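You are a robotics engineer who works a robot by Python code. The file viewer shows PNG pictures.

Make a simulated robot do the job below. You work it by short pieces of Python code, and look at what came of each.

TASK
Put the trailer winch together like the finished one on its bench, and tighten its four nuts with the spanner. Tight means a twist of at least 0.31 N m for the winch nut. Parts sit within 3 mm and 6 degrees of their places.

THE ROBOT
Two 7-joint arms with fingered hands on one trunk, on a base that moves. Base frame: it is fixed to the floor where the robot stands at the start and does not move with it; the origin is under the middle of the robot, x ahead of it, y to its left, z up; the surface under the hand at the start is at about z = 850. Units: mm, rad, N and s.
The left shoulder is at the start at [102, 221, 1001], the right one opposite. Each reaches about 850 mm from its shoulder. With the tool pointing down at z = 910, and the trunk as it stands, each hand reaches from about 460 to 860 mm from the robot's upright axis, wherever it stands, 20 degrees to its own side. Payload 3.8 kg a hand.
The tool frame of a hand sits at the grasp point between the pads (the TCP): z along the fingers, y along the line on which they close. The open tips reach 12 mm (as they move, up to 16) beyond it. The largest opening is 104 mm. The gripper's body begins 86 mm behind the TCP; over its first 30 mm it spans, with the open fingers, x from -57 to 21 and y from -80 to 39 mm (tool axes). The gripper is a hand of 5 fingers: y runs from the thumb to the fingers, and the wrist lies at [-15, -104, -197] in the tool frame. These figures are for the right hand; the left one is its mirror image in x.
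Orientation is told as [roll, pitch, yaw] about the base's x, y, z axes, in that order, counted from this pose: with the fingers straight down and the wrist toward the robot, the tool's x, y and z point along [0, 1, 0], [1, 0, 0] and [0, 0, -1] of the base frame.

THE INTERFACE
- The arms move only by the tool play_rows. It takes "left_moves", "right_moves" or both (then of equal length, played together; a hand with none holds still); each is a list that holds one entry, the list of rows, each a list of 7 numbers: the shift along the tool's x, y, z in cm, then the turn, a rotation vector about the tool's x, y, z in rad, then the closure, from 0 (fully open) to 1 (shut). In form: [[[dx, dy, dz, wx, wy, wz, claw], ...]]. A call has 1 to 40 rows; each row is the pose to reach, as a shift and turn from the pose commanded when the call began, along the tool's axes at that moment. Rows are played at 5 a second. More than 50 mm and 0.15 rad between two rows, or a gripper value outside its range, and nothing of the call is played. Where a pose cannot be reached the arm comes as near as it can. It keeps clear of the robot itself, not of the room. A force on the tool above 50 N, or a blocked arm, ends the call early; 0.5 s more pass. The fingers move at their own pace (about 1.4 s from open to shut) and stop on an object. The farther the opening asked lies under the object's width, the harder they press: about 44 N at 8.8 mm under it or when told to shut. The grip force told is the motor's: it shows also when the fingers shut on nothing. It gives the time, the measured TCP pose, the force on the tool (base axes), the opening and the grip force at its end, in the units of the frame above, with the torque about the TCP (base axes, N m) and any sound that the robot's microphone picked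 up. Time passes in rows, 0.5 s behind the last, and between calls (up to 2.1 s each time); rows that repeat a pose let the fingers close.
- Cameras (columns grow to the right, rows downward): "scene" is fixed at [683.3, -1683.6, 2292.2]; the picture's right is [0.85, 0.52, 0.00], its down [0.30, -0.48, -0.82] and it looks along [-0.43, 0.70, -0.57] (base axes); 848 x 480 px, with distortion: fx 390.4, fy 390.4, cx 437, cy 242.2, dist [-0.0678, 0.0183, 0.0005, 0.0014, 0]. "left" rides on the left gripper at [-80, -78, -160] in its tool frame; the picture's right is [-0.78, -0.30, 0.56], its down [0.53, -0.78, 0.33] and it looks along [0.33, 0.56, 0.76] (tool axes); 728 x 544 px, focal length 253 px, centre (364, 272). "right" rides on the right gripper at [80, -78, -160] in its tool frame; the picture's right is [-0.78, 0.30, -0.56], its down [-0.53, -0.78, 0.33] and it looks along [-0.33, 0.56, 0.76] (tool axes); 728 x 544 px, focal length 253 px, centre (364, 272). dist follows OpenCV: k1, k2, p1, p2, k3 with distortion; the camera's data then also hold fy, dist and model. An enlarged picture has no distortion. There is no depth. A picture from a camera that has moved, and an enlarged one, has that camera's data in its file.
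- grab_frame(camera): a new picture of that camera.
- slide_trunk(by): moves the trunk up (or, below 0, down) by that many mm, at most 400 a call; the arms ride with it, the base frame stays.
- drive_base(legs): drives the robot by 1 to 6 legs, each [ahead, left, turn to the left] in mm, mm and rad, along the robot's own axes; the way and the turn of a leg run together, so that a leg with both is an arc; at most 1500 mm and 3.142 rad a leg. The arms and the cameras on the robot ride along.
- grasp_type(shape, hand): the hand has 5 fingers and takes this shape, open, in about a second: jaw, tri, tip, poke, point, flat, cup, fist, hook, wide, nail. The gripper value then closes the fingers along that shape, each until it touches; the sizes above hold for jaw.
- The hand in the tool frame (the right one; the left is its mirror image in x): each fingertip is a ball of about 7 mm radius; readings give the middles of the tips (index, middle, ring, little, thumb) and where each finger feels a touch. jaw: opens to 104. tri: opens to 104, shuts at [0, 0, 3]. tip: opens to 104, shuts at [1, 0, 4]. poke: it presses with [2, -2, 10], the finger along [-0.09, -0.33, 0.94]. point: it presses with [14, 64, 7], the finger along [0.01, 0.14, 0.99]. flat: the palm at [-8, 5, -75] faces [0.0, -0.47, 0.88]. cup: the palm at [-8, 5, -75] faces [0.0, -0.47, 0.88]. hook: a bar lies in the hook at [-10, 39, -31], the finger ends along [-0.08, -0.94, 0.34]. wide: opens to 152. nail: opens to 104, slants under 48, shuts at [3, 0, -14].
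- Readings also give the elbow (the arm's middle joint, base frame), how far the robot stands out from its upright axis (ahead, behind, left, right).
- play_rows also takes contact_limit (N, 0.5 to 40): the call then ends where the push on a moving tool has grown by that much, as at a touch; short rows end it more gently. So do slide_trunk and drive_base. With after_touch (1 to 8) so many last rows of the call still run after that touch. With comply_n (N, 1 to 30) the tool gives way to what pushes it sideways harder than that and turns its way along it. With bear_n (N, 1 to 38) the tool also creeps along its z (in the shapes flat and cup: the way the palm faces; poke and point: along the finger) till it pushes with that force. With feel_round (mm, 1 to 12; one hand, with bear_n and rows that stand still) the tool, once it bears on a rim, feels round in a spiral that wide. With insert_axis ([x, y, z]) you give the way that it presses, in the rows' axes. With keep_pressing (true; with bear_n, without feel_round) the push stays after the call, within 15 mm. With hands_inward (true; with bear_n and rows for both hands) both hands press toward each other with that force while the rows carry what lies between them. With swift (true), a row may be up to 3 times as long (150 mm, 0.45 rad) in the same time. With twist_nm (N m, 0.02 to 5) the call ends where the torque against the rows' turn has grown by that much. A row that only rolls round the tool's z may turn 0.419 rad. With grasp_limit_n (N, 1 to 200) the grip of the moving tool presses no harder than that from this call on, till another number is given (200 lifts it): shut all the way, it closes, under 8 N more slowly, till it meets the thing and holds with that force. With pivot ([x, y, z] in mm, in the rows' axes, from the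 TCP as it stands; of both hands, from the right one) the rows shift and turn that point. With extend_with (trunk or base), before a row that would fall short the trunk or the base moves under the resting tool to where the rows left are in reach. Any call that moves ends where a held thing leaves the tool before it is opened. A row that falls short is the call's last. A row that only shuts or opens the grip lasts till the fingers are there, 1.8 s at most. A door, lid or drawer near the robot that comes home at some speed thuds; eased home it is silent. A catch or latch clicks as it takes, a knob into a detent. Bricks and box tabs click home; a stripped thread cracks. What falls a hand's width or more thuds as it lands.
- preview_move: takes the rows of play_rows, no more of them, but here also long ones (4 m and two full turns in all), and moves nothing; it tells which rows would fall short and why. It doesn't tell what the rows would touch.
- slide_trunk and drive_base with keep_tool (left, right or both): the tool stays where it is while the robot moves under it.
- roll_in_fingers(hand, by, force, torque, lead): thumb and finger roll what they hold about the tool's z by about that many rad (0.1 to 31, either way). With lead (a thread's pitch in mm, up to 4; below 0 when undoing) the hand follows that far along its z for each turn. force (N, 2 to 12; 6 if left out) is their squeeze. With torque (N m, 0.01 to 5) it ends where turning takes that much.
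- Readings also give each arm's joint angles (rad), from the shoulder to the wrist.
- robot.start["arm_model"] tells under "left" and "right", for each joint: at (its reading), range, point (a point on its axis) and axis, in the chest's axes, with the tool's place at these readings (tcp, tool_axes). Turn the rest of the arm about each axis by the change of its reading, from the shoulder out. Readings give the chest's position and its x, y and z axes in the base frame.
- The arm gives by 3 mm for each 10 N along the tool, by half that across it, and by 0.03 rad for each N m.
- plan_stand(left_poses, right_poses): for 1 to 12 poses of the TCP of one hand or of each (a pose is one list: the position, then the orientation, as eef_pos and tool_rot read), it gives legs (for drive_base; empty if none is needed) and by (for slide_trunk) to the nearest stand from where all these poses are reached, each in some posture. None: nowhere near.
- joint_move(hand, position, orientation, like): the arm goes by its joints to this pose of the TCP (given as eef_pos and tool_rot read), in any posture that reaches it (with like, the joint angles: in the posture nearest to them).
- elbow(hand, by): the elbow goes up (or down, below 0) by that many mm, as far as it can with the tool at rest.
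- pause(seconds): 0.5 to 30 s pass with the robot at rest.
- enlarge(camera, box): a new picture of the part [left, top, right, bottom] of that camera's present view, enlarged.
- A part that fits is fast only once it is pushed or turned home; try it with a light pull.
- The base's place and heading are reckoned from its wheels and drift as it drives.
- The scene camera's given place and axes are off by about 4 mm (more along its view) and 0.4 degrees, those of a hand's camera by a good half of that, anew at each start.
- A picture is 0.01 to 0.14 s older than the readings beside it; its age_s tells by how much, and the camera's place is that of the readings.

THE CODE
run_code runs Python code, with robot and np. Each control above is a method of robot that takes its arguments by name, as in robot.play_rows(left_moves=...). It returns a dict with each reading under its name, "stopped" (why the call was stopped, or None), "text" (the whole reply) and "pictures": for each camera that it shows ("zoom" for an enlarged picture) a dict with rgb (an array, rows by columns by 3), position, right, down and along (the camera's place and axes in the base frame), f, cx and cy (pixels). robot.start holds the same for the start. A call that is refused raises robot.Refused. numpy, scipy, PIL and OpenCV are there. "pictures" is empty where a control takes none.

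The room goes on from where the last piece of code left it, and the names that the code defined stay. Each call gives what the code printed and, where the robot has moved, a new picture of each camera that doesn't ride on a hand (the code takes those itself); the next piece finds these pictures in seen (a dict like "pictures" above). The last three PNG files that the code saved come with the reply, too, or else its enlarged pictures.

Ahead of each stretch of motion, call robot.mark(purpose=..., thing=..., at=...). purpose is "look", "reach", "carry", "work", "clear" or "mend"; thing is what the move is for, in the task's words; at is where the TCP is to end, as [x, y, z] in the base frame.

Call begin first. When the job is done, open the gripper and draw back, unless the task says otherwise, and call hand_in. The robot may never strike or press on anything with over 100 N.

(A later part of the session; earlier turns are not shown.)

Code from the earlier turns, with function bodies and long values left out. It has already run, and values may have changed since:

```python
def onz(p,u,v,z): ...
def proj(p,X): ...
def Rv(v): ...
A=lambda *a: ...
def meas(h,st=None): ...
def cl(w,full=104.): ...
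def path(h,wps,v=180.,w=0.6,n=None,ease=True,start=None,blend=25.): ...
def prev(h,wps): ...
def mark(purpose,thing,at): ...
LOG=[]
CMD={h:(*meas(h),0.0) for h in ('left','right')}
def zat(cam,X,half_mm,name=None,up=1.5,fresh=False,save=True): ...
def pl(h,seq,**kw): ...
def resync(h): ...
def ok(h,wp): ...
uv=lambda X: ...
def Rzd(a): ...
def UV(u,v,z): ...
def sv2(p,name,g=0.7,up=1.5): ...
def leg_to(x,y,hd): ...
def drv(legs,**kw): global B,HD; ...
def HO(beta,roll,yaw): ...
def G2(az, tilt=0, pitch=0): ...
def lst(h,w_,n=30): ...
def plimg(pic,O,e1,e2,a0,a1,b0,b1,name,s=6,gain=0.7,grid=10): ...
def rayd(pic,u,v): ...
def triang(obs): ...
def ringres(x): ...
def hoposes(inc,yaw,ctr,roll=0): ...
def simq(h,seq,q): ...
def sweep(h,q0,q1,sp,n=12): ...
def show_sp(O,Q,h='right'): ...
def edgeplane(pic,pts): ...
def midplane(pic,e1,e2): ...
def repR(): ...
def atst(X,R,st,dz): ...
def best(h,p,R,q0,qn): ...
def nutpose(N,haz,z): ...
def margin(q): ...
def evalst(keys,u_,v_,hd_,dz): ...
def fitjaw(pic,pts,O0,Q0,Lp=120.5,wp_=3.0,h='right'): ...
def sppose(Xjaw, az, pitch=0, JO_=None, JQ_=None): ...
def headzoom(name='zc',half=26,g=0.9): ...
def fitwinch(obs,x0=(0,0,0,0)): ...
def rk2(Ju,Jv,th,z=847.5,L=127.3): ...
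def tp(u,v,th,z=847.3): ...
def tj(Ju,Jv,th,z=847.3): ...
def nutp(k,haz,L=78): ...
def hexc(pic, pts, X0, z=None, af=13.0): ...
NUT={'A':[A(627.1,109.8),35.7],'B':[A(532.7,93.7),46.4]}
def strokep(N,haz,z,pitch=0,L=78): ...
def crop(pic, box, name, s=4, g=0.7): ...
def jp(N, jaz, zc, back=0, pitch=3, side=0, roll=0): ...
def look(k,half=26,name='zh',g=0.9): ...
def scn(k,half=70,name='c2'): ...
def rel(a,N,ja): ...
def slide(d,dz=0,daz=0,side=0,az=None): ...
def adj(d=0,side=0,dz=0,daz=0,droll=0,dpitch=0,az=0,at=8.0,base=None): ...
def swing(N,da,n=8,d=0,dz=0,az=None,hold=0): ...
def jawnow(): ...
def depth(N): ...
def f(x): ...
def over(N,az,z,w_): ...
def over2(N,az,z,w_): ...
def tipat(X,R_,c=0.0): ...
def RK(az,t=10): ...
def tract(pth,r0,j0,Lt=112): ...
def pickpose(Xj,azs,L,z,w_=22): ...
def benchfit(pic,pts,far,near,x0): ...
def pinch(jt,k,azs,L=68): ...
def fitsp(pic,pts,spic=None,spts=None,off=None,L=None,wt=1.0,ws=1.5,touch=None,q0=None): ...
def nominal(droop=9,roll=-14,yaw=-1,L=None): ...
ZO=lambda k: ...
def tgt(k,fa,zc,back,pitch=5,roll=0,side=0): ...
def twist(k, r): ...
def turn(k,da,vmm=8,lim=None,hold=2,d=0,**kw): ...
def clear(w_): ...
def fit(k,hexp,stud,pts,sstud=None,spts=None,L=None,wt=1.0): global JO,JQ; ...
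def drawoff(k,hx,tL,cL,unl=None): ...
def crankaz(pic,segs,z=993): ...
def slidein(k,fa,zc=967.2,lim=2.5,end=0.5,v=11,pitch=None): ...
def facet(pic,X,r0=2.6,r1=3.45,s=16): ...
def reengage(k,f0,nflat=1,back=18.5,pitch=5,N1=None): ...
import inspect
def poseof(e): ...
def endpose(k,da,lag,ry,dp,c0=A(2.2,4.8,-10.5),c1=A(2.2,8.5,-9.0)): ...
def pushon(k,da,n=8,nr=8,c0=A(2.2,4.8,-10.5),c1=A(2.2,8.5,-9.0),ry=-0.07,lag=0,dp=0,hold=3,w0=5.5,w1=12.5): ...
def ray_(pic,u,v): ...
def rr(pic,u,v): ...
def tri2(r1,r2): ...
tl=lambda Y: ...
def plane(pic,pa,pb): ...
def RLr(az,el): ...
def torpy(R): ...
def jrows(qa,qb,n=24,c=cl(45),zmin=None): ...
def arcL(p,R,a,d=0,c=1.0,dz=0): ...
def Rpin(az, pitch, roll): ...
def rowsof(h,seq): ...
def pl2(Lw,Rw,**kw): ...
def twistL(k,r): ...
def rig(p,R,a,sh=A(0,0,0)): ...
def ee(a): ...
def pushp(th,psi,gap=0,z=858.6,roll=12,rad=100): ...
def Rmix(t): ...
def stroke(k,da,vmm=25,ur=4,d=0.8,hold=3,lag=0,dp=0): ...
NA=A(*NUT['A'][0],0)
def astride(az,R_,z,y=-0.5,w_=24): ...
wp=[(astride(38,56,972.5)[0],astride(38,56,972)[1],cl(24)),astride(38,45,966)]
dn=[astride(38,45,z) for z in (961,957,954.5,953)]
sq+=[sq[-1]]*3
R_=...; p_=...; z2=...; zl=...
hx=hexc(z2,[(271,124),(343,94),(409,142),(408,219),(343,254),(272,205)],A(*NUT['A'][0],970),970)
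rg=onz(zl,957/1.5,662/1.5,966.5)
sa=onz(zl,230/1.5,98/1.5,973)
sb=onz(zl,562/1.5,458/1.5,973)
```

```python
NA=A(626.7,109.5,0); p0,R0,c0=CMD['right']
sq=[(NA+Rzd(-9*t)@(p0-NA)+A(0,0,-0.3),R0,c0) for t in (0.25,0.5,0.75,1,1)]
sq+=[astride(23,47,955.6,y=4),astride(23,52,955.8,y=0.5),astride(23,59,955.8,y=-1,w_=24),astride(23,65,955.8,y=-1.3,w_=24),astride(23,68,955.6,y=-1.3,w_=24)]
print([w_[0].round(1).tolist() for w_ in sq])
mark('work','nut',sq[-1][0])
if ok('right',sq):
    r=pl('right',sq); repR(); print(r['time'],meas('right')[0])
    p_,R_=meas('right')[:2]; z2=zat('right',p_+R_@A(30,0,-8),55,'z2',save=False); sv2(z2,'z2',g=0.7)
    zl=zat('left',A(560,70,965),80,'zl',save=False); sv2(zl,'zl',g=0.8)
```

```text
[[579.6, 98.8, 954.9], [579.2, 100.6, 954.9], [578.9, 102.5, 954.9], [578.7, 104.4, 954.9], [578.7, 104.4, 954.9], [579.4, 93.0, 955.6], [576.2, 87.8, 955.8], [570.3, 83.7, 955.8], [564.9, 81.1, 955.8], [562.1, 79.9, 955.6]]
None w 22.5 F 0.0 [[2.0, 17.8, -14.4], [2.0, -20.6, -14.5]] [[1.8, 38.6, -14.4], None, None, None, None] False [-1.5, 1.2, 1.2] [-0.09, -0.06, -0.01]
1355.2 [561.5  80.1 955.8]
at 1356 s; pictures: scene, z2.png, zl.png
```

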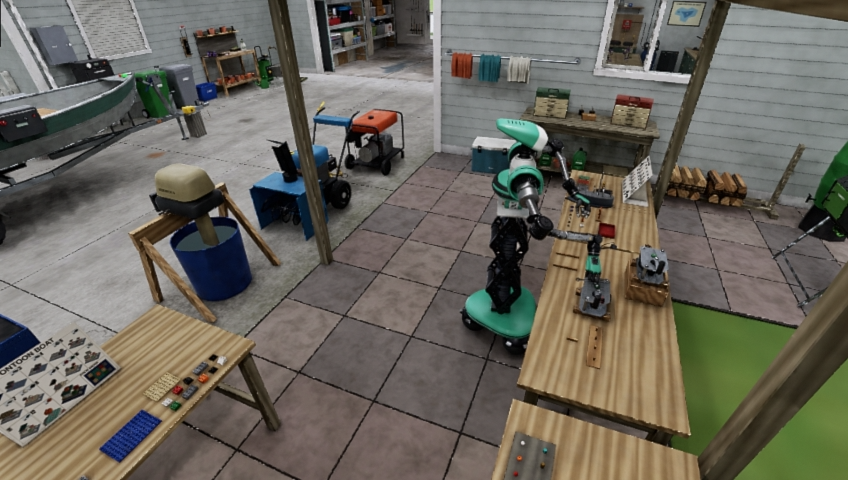

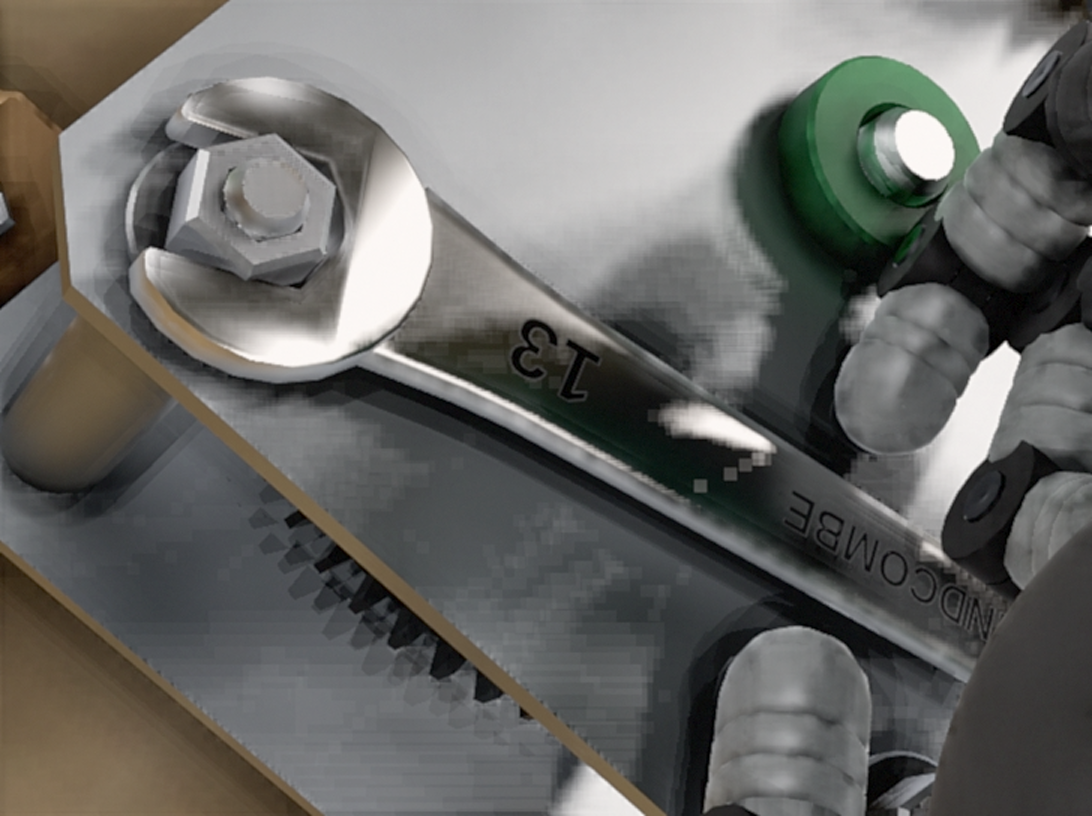

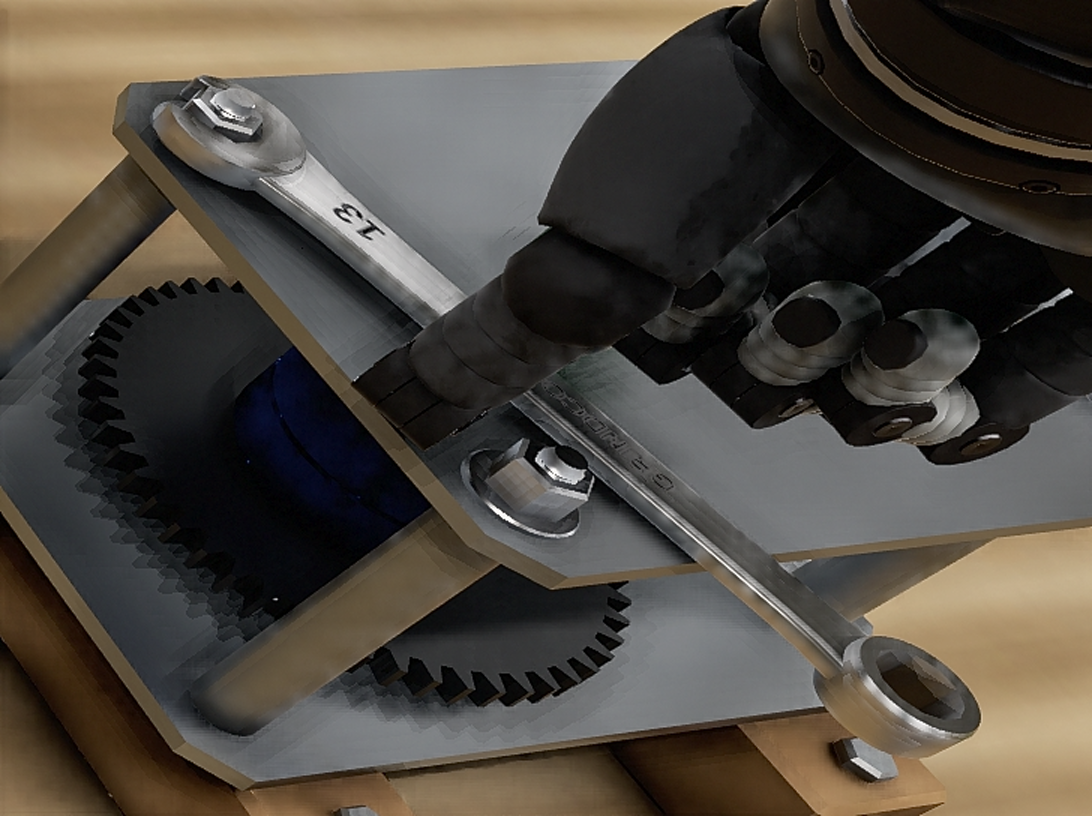

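```python
hx=hexc(z2,[(198,148),(276,134),(337,186),(331,255),(251,273),(190,215)],A(*NUT['A'][0],970),970); print(hx)
rg=onz(zl,921/1.5,686/1.5,966.5); sa=onz(zl,234/1.5,100/1.5,973); print(rg,np.degrees(np.arctan2(*(rg-sa)[1::-1])))
print('far',[(R_.T@(onz(z2,u/1.5,v/1.5,965.7)-p_)).round(1).tolist() for u,v in ((690,380),(775,436),(850,480),(940,540))],'near',[(R_.T@(onz(z2,u/1.5,v/1.5,962.9)-p_)).round(1).tolist() for u,v in ((640,503),(800,590),(965,680))],(R_.T@(hx[0]-p_)).round(1))
crop(z2,(620,330,1040,720),'c1',s=2,g=0.6)
```

```text
(array([626.439, 110.008, 970.   ]), np.float64(12.343471582698143), np.float64(4.2))
[489.865  36.507 966.5  ] -153.77980024222472
far [[23.5, 8.7, -9.8], [11.7, 8.5, -9.8], [1.0, 8.9, -9.9], [-12.7, 8.6, -9.9]] near [[22.4, -5.7, -7.1], [1.1, -4.7, -7.1], [-22.9, -3.8, -7.2]] [ 71.5  -2.2 -14.1]
at 1356 s; pictures: c1.png
```

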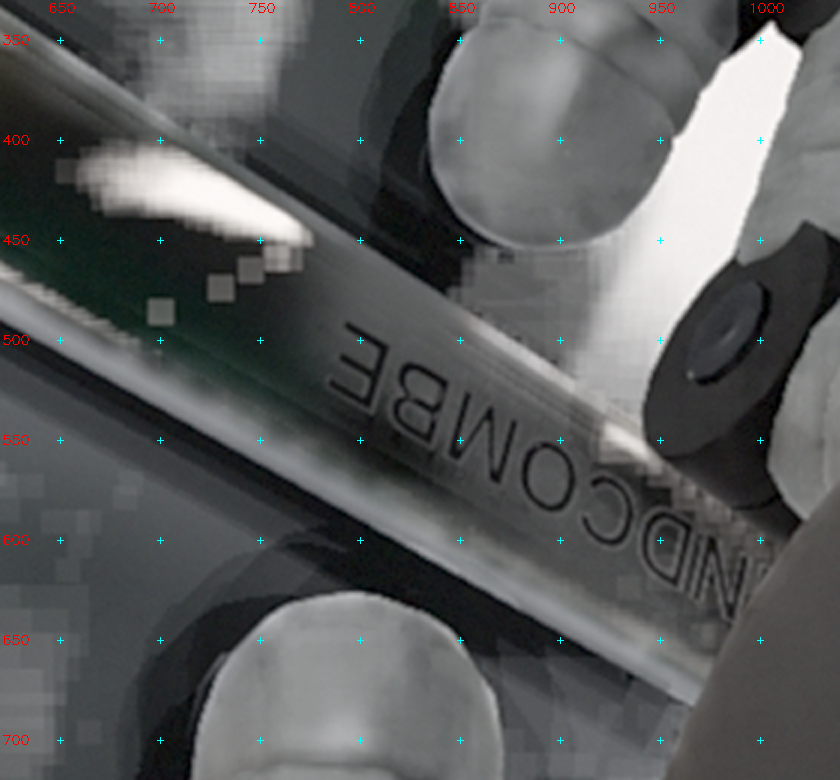

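```python
p0,R0,c0=CMD['right']; R1=G2(25.5,90)
p1=p0+R0@A(0,0.5,0); p2=p0+R0@A(0,2.3,0.8)
sq=[(p1,R1,cl(17)),(p2,R1,cl(15)),(p2,R1,1.0),(p2,R1,1.0),(p2,R1,1.0)]
mark('mend','spanner',p2)
if ok('right',sq):
    r=pl('right',sq,bear_n=3.5,grasp_limit_n=6.0); repR(); print(r['time'],meas('right')[0],CMD['right'][0])
    p_,R_=meas('right')[:2]; z2=zat('right',p_+R_@A(30,0,-8),55,'z2',save=False); sv2(z2,'z2',g=0.7)
```

```text
None w 12.3 F 5.6 [[3.4, 13.6, -15.3], [3.1, -12.1, -16.2]] [[-0.8, 6.4, -9.5], None, None, None, [-0.3, -6.7, -9.3]] False [-0.1, 0.1, 3.4] [-0.01, -0.05, 0.01]
1357.7 [562.7  77.4 955.4] [563.05  77.45 954.  ]
at 1358 s; pictures: scene, z2.png
```

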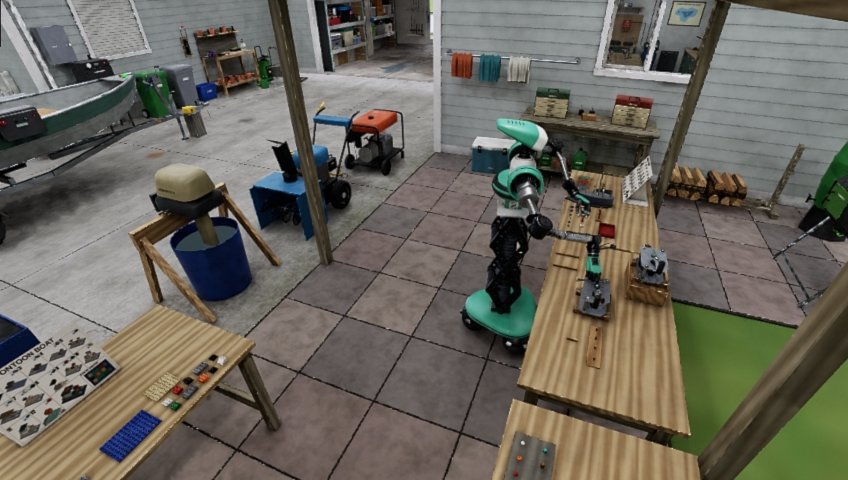

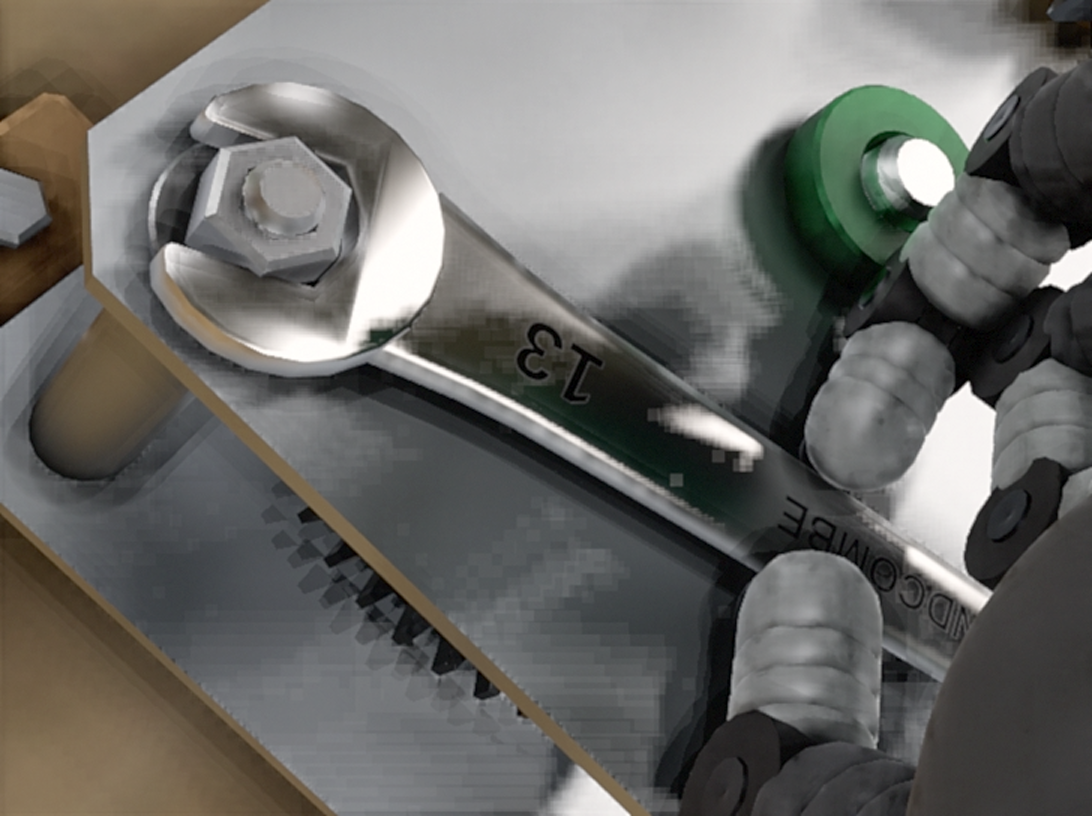

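```python
p0,R0,c0=CMD['right']; pb=A(p0[0],p0[1],meas('right')[0][2]); Cj=A(NA[0],NA[1],965.5); axp=ee(25.5+90)
sq=[(Cj+Rv(axp*np.radians(a))@(pb-Cj),Rv(axp*np.radians(a))@R0,1.0) for a in (1.5,4,7,9.5,10.5)]
print([w_[0].round(1).tolist() for w_ in sq], sq[-1][1][2].round(2))
mark('work','nut',sq[-1][0])
if sq[-1][0][2]>pb[2]+8 and ok('right',sq):
    r=pl('right',sq); repR(); print(r['time'],meas('right')[0],CMD['right'][0])
    p_,R_=meas('right')[:2]; z2=zat('right',p_+R_@A(30,0,-8),55,'z2',save=False); sv2(z2,'z2',g=0.7)
    zl=zat('left',A(560,70,965),80,'zl',save=False); sv2(zl,'zl',g=0.8)
```

```text
[[562.8, 77.3, 957.3], [562.6, 77.2, 960.4], [562.4, 77.1, 964.2], [562.4, 77.2, 967.3], [562.5, 77.2, 968.6]] [-0.18  0.   -0.98]
None w 10.6 F 5.6 [[4.0, 11.1, -14.1], [2.7, -12.0, -14.9]] [[-1.0, 6.8, -8.0], None, None, None, [-0.8, -7.8, -7.8]] False [-0.5, -0.9, -0.5] [-0.02, 0.01, 0.01]
1359.1 [562.8  77.1 968.2] [562.466  77.171 968.553]
at 1359 s; pictures: scene, z2.png, zl.png
```

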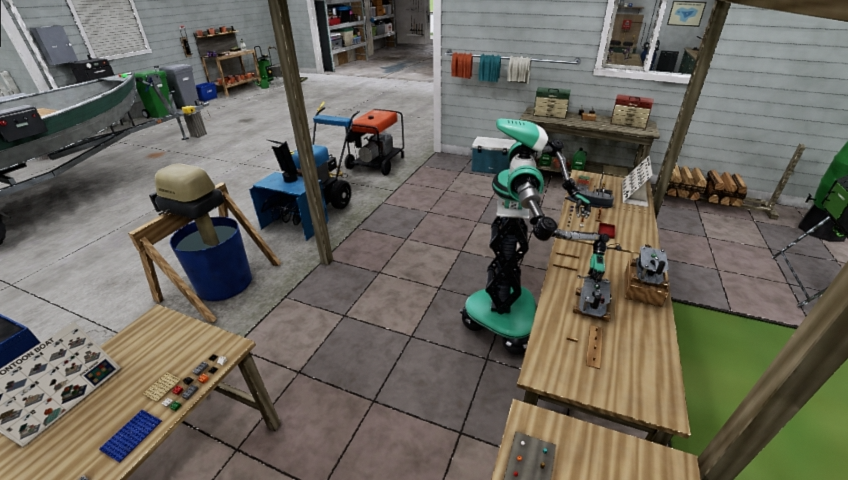

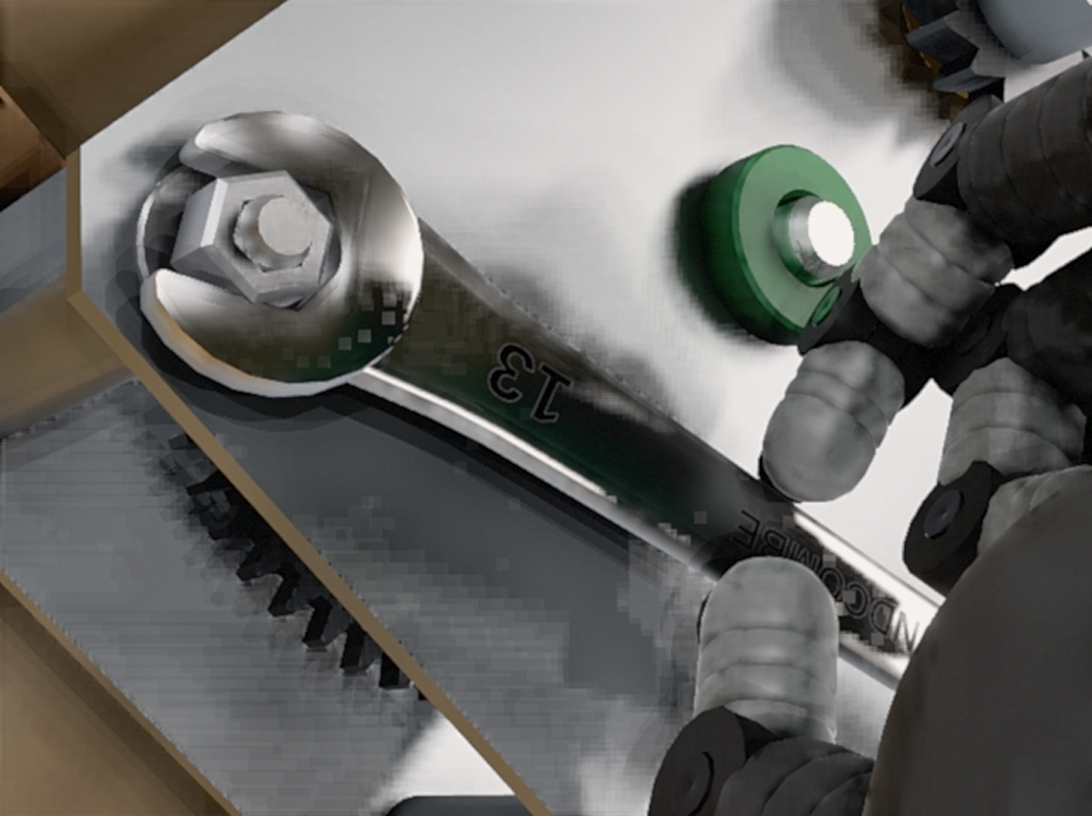

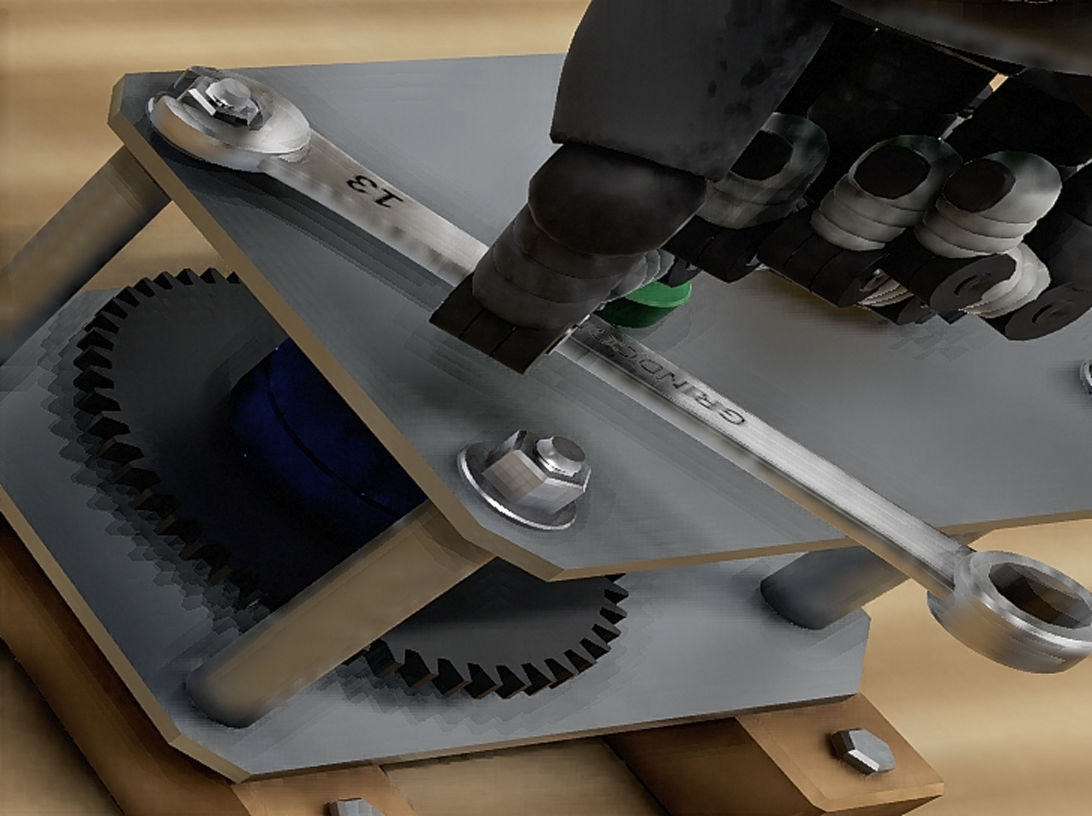

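```python
JO,JQ=nominal(-2,0,0,67); NUT['A'][0]=NA[:2].copy()
for zz in (985,990,995):
    X_=onz(zl,1041/1.5,597/1.5,zz); print(X_.round(1),np.linalg.norm(X_-A(628.7,105.9,967)).round(1),np.degrees(np.arctan2(*(X_-A(628.7,105.9,0))[1::-1])).round(1))
sq=stroke('A',-28,vmm=22,ur=2,d=0.0,hold=3); n_=len(sq)-3
sq=[(w_[0]+A(0,0,-1.3*min(1,(i+1)/n_)),w_[1],w_[2]) for i,w_ in enumerate(sq)]
mark('work','nut',sq[-1][0])
if ok('right',sq):
    r=pl('right',sq); twist('A',r); repR()
    p_,R_=meas('right')[:2]; zh=zat('right',A(*NUT['A'][0],968),20,'zh',save=False); sv2(zh,'zh',g=0.8)
    zl=zat('left',A(560,100,965),80,'zl',save=False); sv2(zl,'zl',g=0.8)
```

```text
[496.7  26.9 985. ] 154.9 -149.1
[492.8  36.2 990. ] 154.5 -152.8
[488.9  45.5 995. ] 154.9 -156.6
t 1361.6 line az 0.2 R 71.6 F [-0.46 -4.6  -0.38] mean Mz 0.01 twist 0.339 (force part 0.329) radial -0.5 heard None 
None w 10.9 F 5.8 [[2.8, 14.2, -13.0], [3.4, -11.4, -15.9]] [[-1.2, 9.4, -8.6], None, None, None, [1.9, -5.1, -8.6]] False [-0.8, -4.4, -0.6] [0.03, 0.01, 0.01]
at 1362 s; pictures: scene, zh.png, zl.png
```

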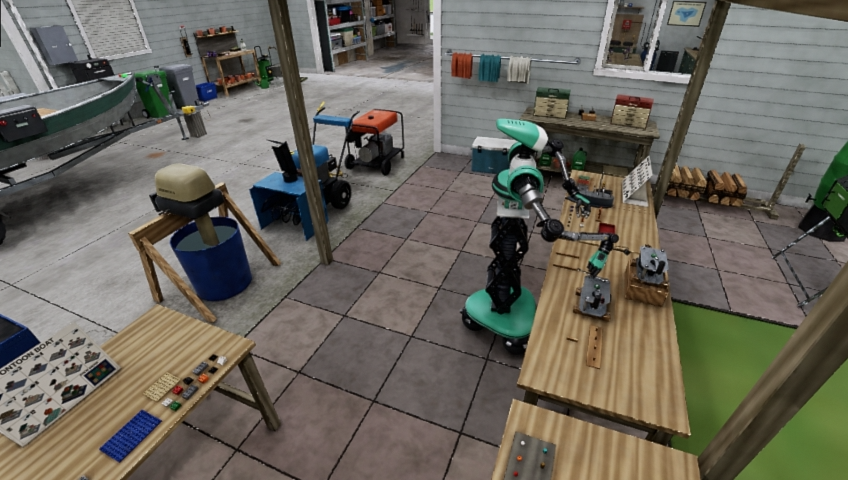

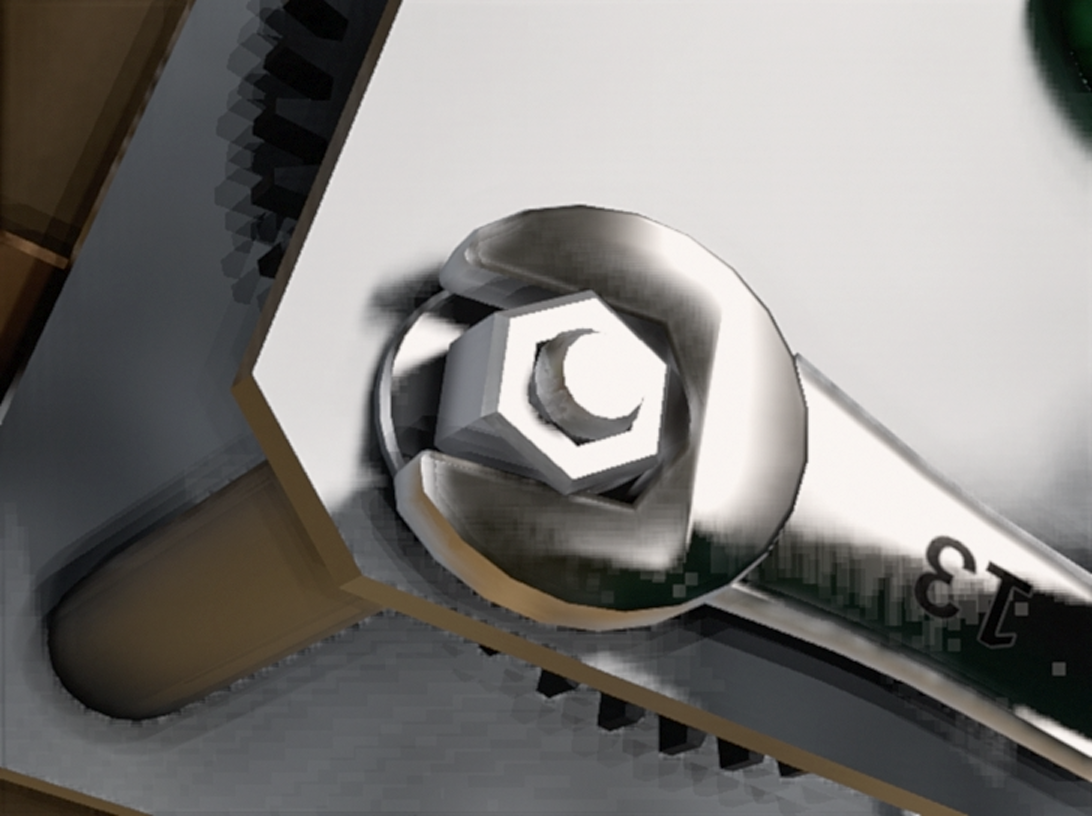

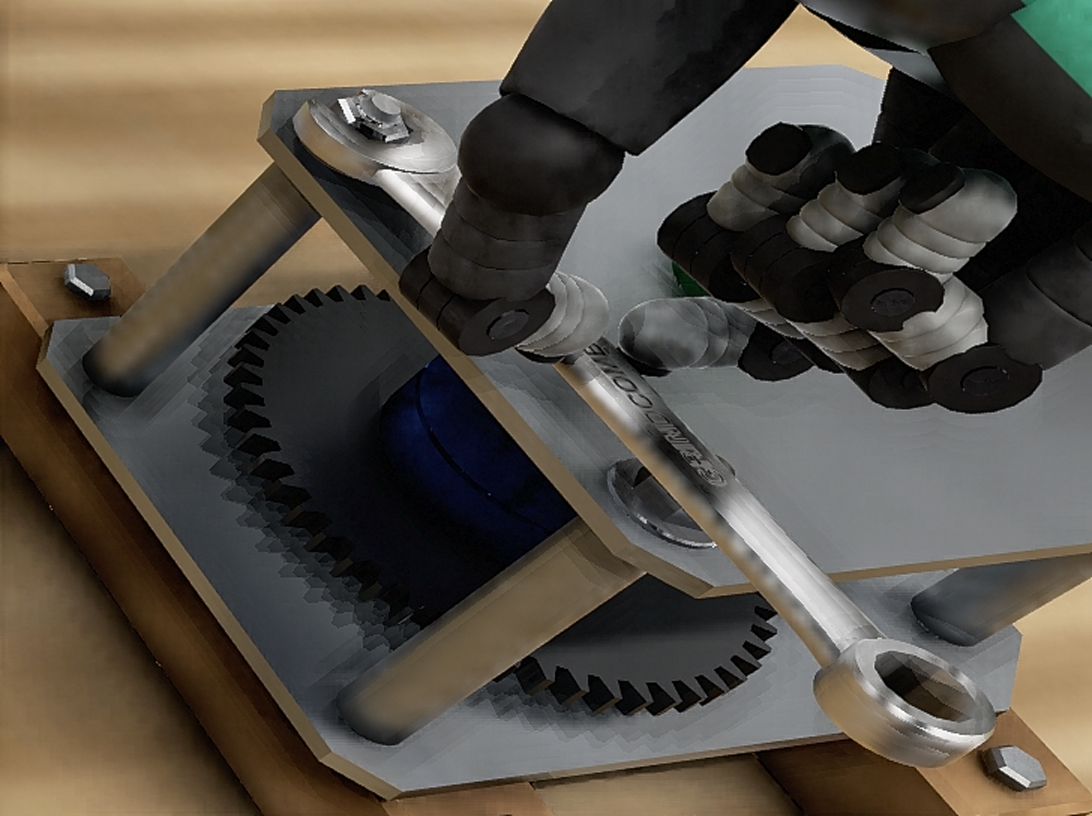

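```python
print(hexc(zh,[(482,418),(497,311),(593,291),(666,366),(658,462),(565,495)],A(*NUT['A'][0],970),970))
sq=stroke('A',-24,vmm=22,ur=1,d=0.0,hold=4); n_=len(sq)-4
sq=[(w_[0]+A(0,0,-0.6*min(1,(i+1)/n_)),w_[1],w_[2]) for i,w_ in enumerate(sq)]
mark('work','nut',sq[-1][0])
if ok('right',sq):
    r=pl('right',sq); twist('A',r); repR()
    p_,R_=meas('right')[:2]; zh=zat('right',A(*NUT['A'][0],968),20,'zh',save=False); sv2(zh,'zh',g=0.8)
    zl=zat('left',A(560,125,965),80,'zl',save=False); sv2(zl,'zl',g=0.8)
```

```text
(array([626.339, 109.803, 970.   ]), np.float64(49.990530517468606), np.float64(4.3))
t 1363.9 line az -22.4 R 71.7 F [-2.79 -5.6  -0.22] mean Mz -0.01 twist 0.437 (force part 0.447) radial -0.4 heard None 
None w 11.4 F 6.4 [[2.8, 14.2, -13.0], [3.3, -10.9, -14.8]] [[-0.9, 9.0, -7.8], None, None, None, [-0.7, -5.3, -8.0]] False [-3.1, -6.3, 0.0] [0.08, -0.03, -0.01]
at 1364 s; pictures: scene, zh.png, zl.png
```

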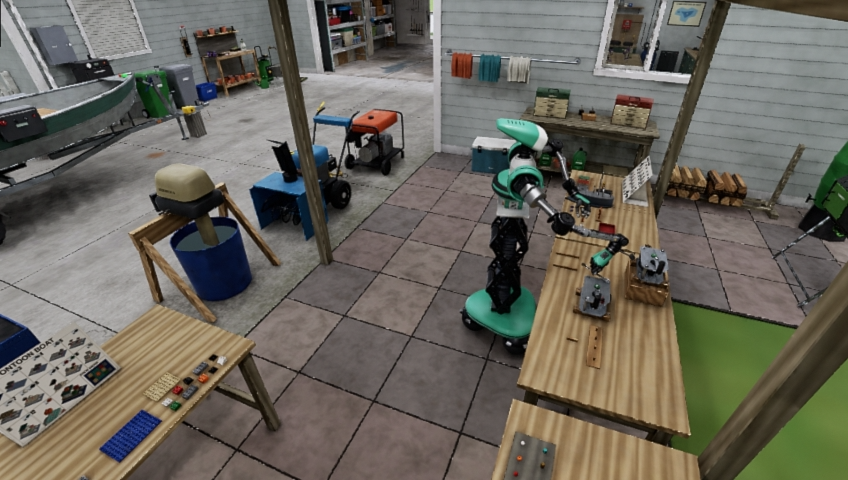

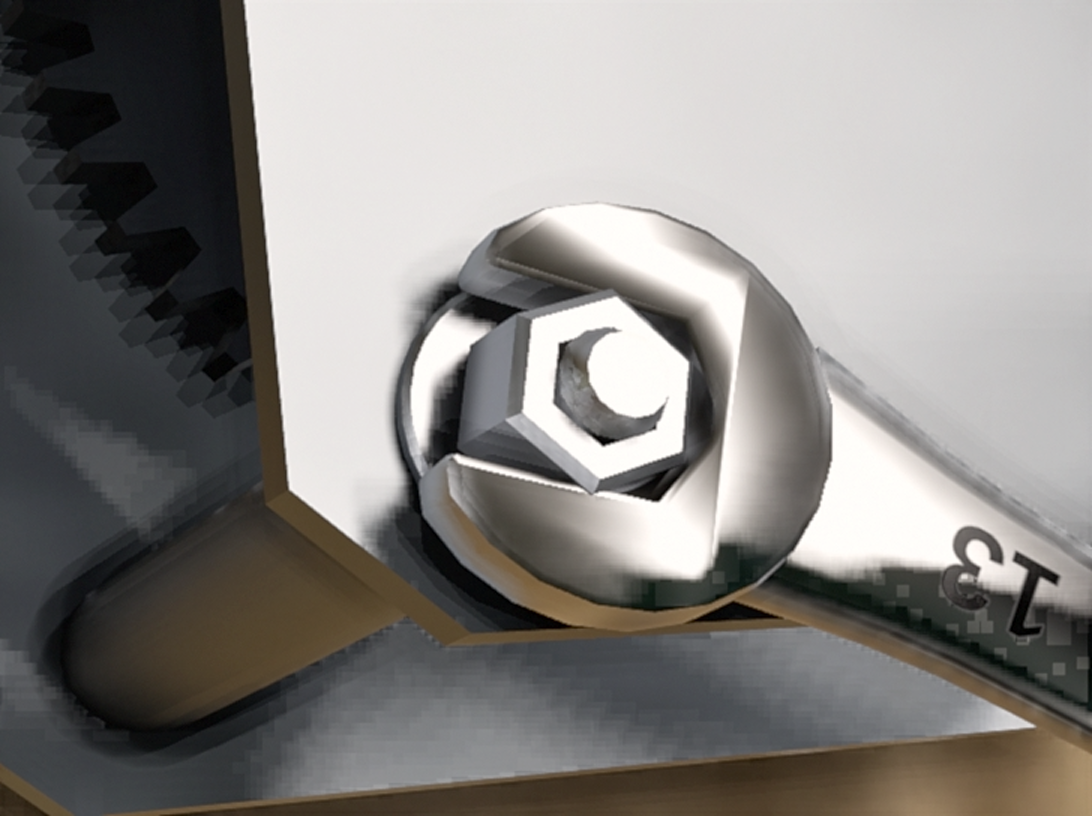

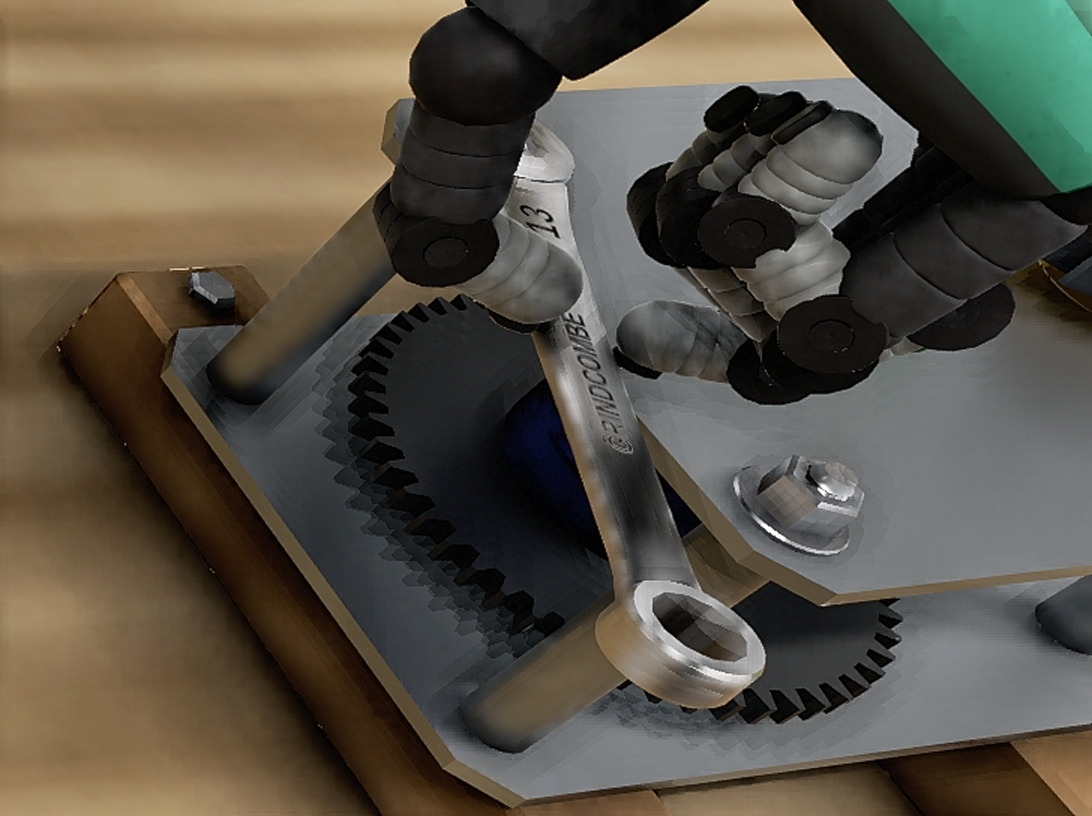

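```python
hx=hexc(zh,[(505,421),(519,314),(612,290),(690,362),(687,456),(594,495)],A(*NUT['A'][0],970),970); print(hx)
last=None
for e in LOG:
    b=e['robot x, y, heading']
    if last is None or np.hypot(b[0]-last[0],b[1]-last[1])>20 or abs(b[2]-last[2])>0.05:
        print(e['time'],b,'uv',np.round(uv(A(b[0],b[1],0))),'hdg',round(np.degrees(b[2])),(e['stopped'] or '')[:40]); last=b
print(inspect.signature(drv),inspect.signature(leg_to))
zw=zat('scene',UV(470,-400,860),260,'zw',save=False); sv2(zw,'zw',g=0.9)
st0=robot.start['pictures']['scene']; print(st0['rgb'].shape)
for nm,(u_,v_) in (('jaw',(526,-558)),('ring',(375,-558))): print(nm,(proj(zw,UV(u_,v_,855)).ravel()*1.5).round())
```

```text
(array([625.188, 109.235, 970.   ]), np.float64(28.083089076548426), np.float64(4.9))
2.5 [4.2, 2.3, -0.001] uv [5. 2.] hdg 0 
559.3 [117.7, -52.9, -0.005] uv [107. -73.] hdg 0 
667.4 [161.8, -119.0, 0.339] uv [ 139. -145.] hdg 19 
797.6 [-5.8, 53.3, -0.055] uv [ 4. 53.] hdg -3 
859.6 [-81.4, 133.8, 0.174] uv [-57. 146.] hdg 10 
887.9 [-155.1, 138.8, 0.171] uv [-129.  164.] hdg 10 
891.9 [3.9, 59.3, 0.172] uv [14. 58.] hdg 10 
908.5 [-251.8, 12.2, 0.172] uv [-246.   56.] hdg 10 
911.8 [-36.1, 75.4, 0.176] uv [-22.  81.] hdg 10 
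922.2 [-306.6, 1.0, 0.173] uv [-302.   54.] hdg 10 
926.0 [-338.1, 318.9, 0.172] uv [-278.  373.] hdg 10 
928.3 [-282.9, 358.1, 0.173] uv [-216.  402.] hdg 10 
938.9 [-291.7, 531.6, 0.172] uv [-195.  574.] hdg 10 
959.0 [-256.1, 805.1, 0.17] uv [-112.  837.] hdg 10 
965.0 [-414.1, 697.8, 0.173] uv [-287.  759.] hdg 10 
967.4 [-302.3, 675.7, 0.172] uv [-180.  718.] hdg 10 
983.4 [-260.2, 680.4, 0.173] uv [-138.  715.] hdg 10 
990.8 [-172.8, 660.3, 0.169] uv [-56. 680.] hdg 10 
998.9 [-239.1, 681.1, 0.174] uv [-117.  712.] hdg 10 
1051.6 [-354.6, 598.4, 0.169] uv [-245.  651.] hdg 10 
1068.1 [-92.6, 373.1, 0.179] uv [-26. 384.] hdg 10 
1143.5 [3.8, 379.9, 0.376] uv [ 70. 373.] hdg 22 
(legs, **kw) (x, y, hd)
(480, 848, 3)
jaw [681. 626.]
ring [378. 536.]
at 1364 s; pictures: zw.png
```

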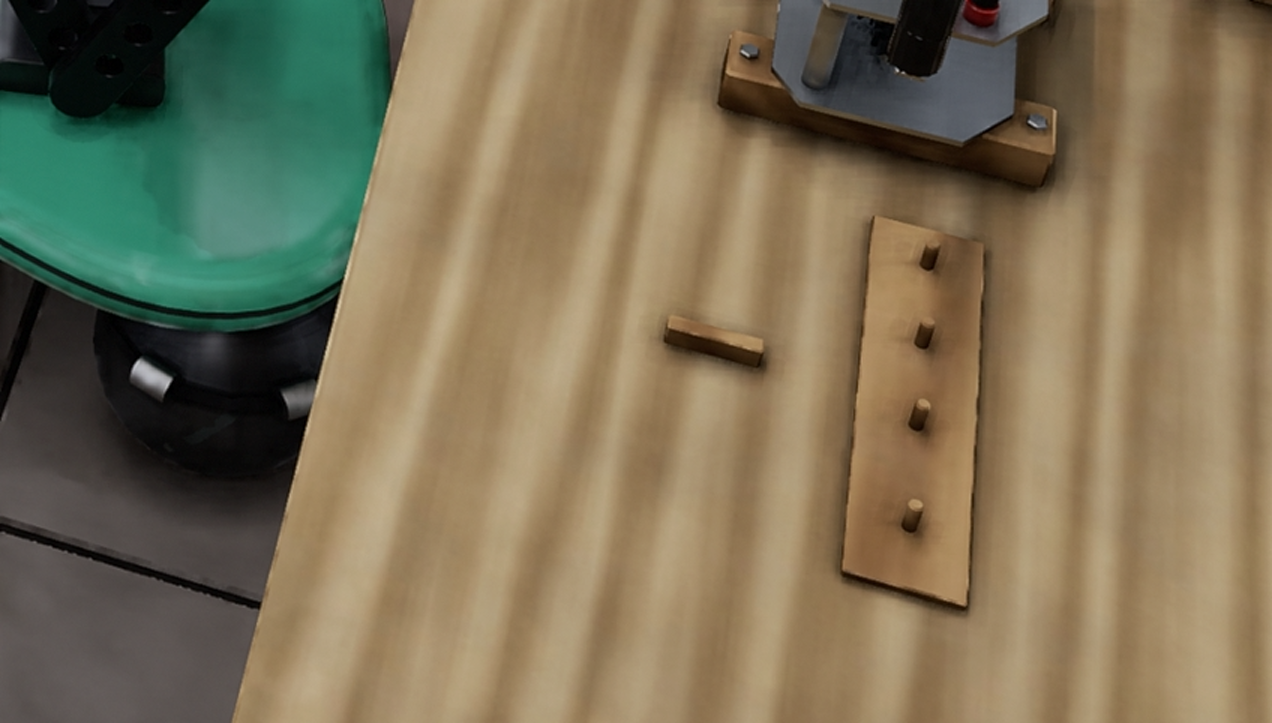

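```python
import cv2
im=st0['rgb']; c_=cv2.resize(im[300:400,520:640],None,fx=8,fy=8,interpolation=cv2.INTER_CUBIC); cv2.imwrite('c1.png',c_[:,:,::-1])
NUT['A']=[hx[0][:2],hx[1]]; N=NUT['A'][0]; J,jz=jawnow()
e1=onz(zh,455/1.5,456/1.5,968.3)-onz(zh,659/1.5,500/1.5,970.3); js=np.degrees(np.arctan2(e1[1],e1[0])); f0=hx[1]+30; f0-=60*np.round((f0-js-3)/60); print(js,jz,f0)
da=min(7.0,(f0-js)+3.0); un=swing(N+(CMD['right'][0]-meas('right')[0])[:2],da,n=2)
out=[adj(-d_,0,z_,az=f0,base=un[-1]) for d_,z_ in ((3,0),(7.5,0),(12,0.3),(17,1.5),(20,6),(21,13),(22,21))]
b=out[-1]
rest=path('right',[(UV(480,75,985),Rpin(0,0,0),1.0),(UV(438,35,950),Rpin(28,4,0),1.0),(UV(428,-50,902),Rpin(55,6,0),1.0)],v=120,w=0.55,blend=30,start=b)
sq=un+out+rest; print(da,len(sq))
Jh,Qh=nominal(12,-8,0,67)
for w_ in rest[::2]+rest[-1:]:
    J_=w_[0]+w_[1]@Jh; Rg=J_+w_[1]@Qh@A(-144.9,38.8,-2.75); print(np.round(uv(w_[0])).astype(int),int(w_[0][2]),'jaw',np.round(uv(J_)).astype(int),int(J_[2]),'ring',np.round(uv(Rg)).astype(int),int(Rg[2]))
print(prev('right',sq).split('\n')[0])
```

```text
-5.252803571657073 -11.727235155464474 -1.9169109234515744
6.3358926482054985 24
[547  40] 987 jaw [609   9] 972 ring [487  78] 1026
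[517  56] 986 jaw [584  34] 976 ring [449  84] 1019
[482  68] 981 jaw [552  60] 978 ring [407  82] 1008
[460  56] 968 jaw [531  63] 968 ring [383  54] 992
[443  37] 952 jaw [511  58] 954 ring [367  18] 973
[434   4] 932 jaw [496  39] 935 ring [364 -31] 951
[430 -34] 910 jaw [482  13] 915 ring [368 -83] 929
[428 -50] 902 jaw [476   2] 906 ring [ 371 -104] 919
[428 -50] 902 jaw [476   2] 906 ring [ 371 -104] 919
every row is in reach
at 1364 s; pictures: scene, c1.png
```

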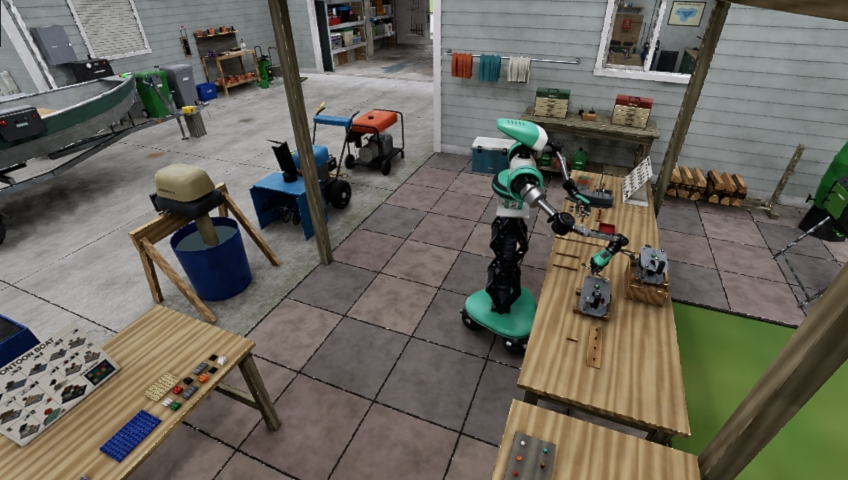

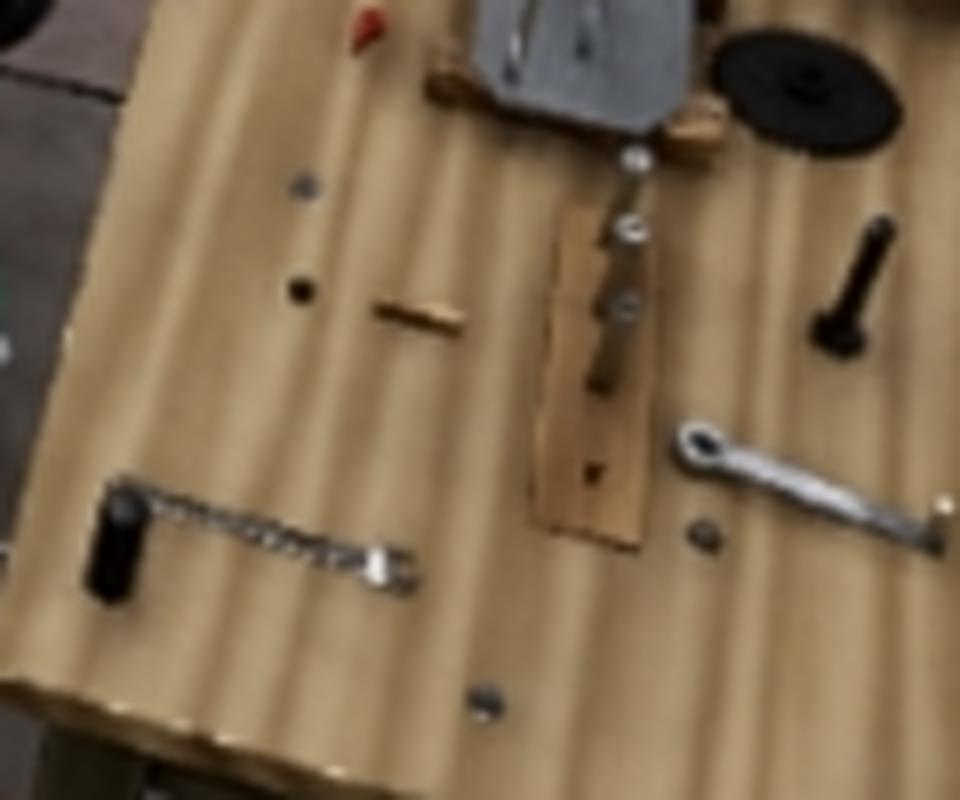

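```python
mark('carry','spanner',sq[-1][0])
if ok('right',sq):
    r=pl('right',sq); repR(); print(r['time'],r.get('heard'))
    p_,R_=meas('right')[:2]; z2=zat('right',p_+R_@A(30,0,-4),60,'z2',save=False); sv2(z2,'z2',g=0.8)
```

```text
stopped in row 4 (right hand): the held thing left the tool; the commanded pose is now the measured one w 0.0 F 2.8 [[4.1, 6.0, -13.4], [2.2, -6.9, -14.9]] no touch False [-1.2, 0.0, 0.1] [0.02, 0.01, -0.03]
1365.1 None
at 1365 s; pictures: scene, z2.png
```

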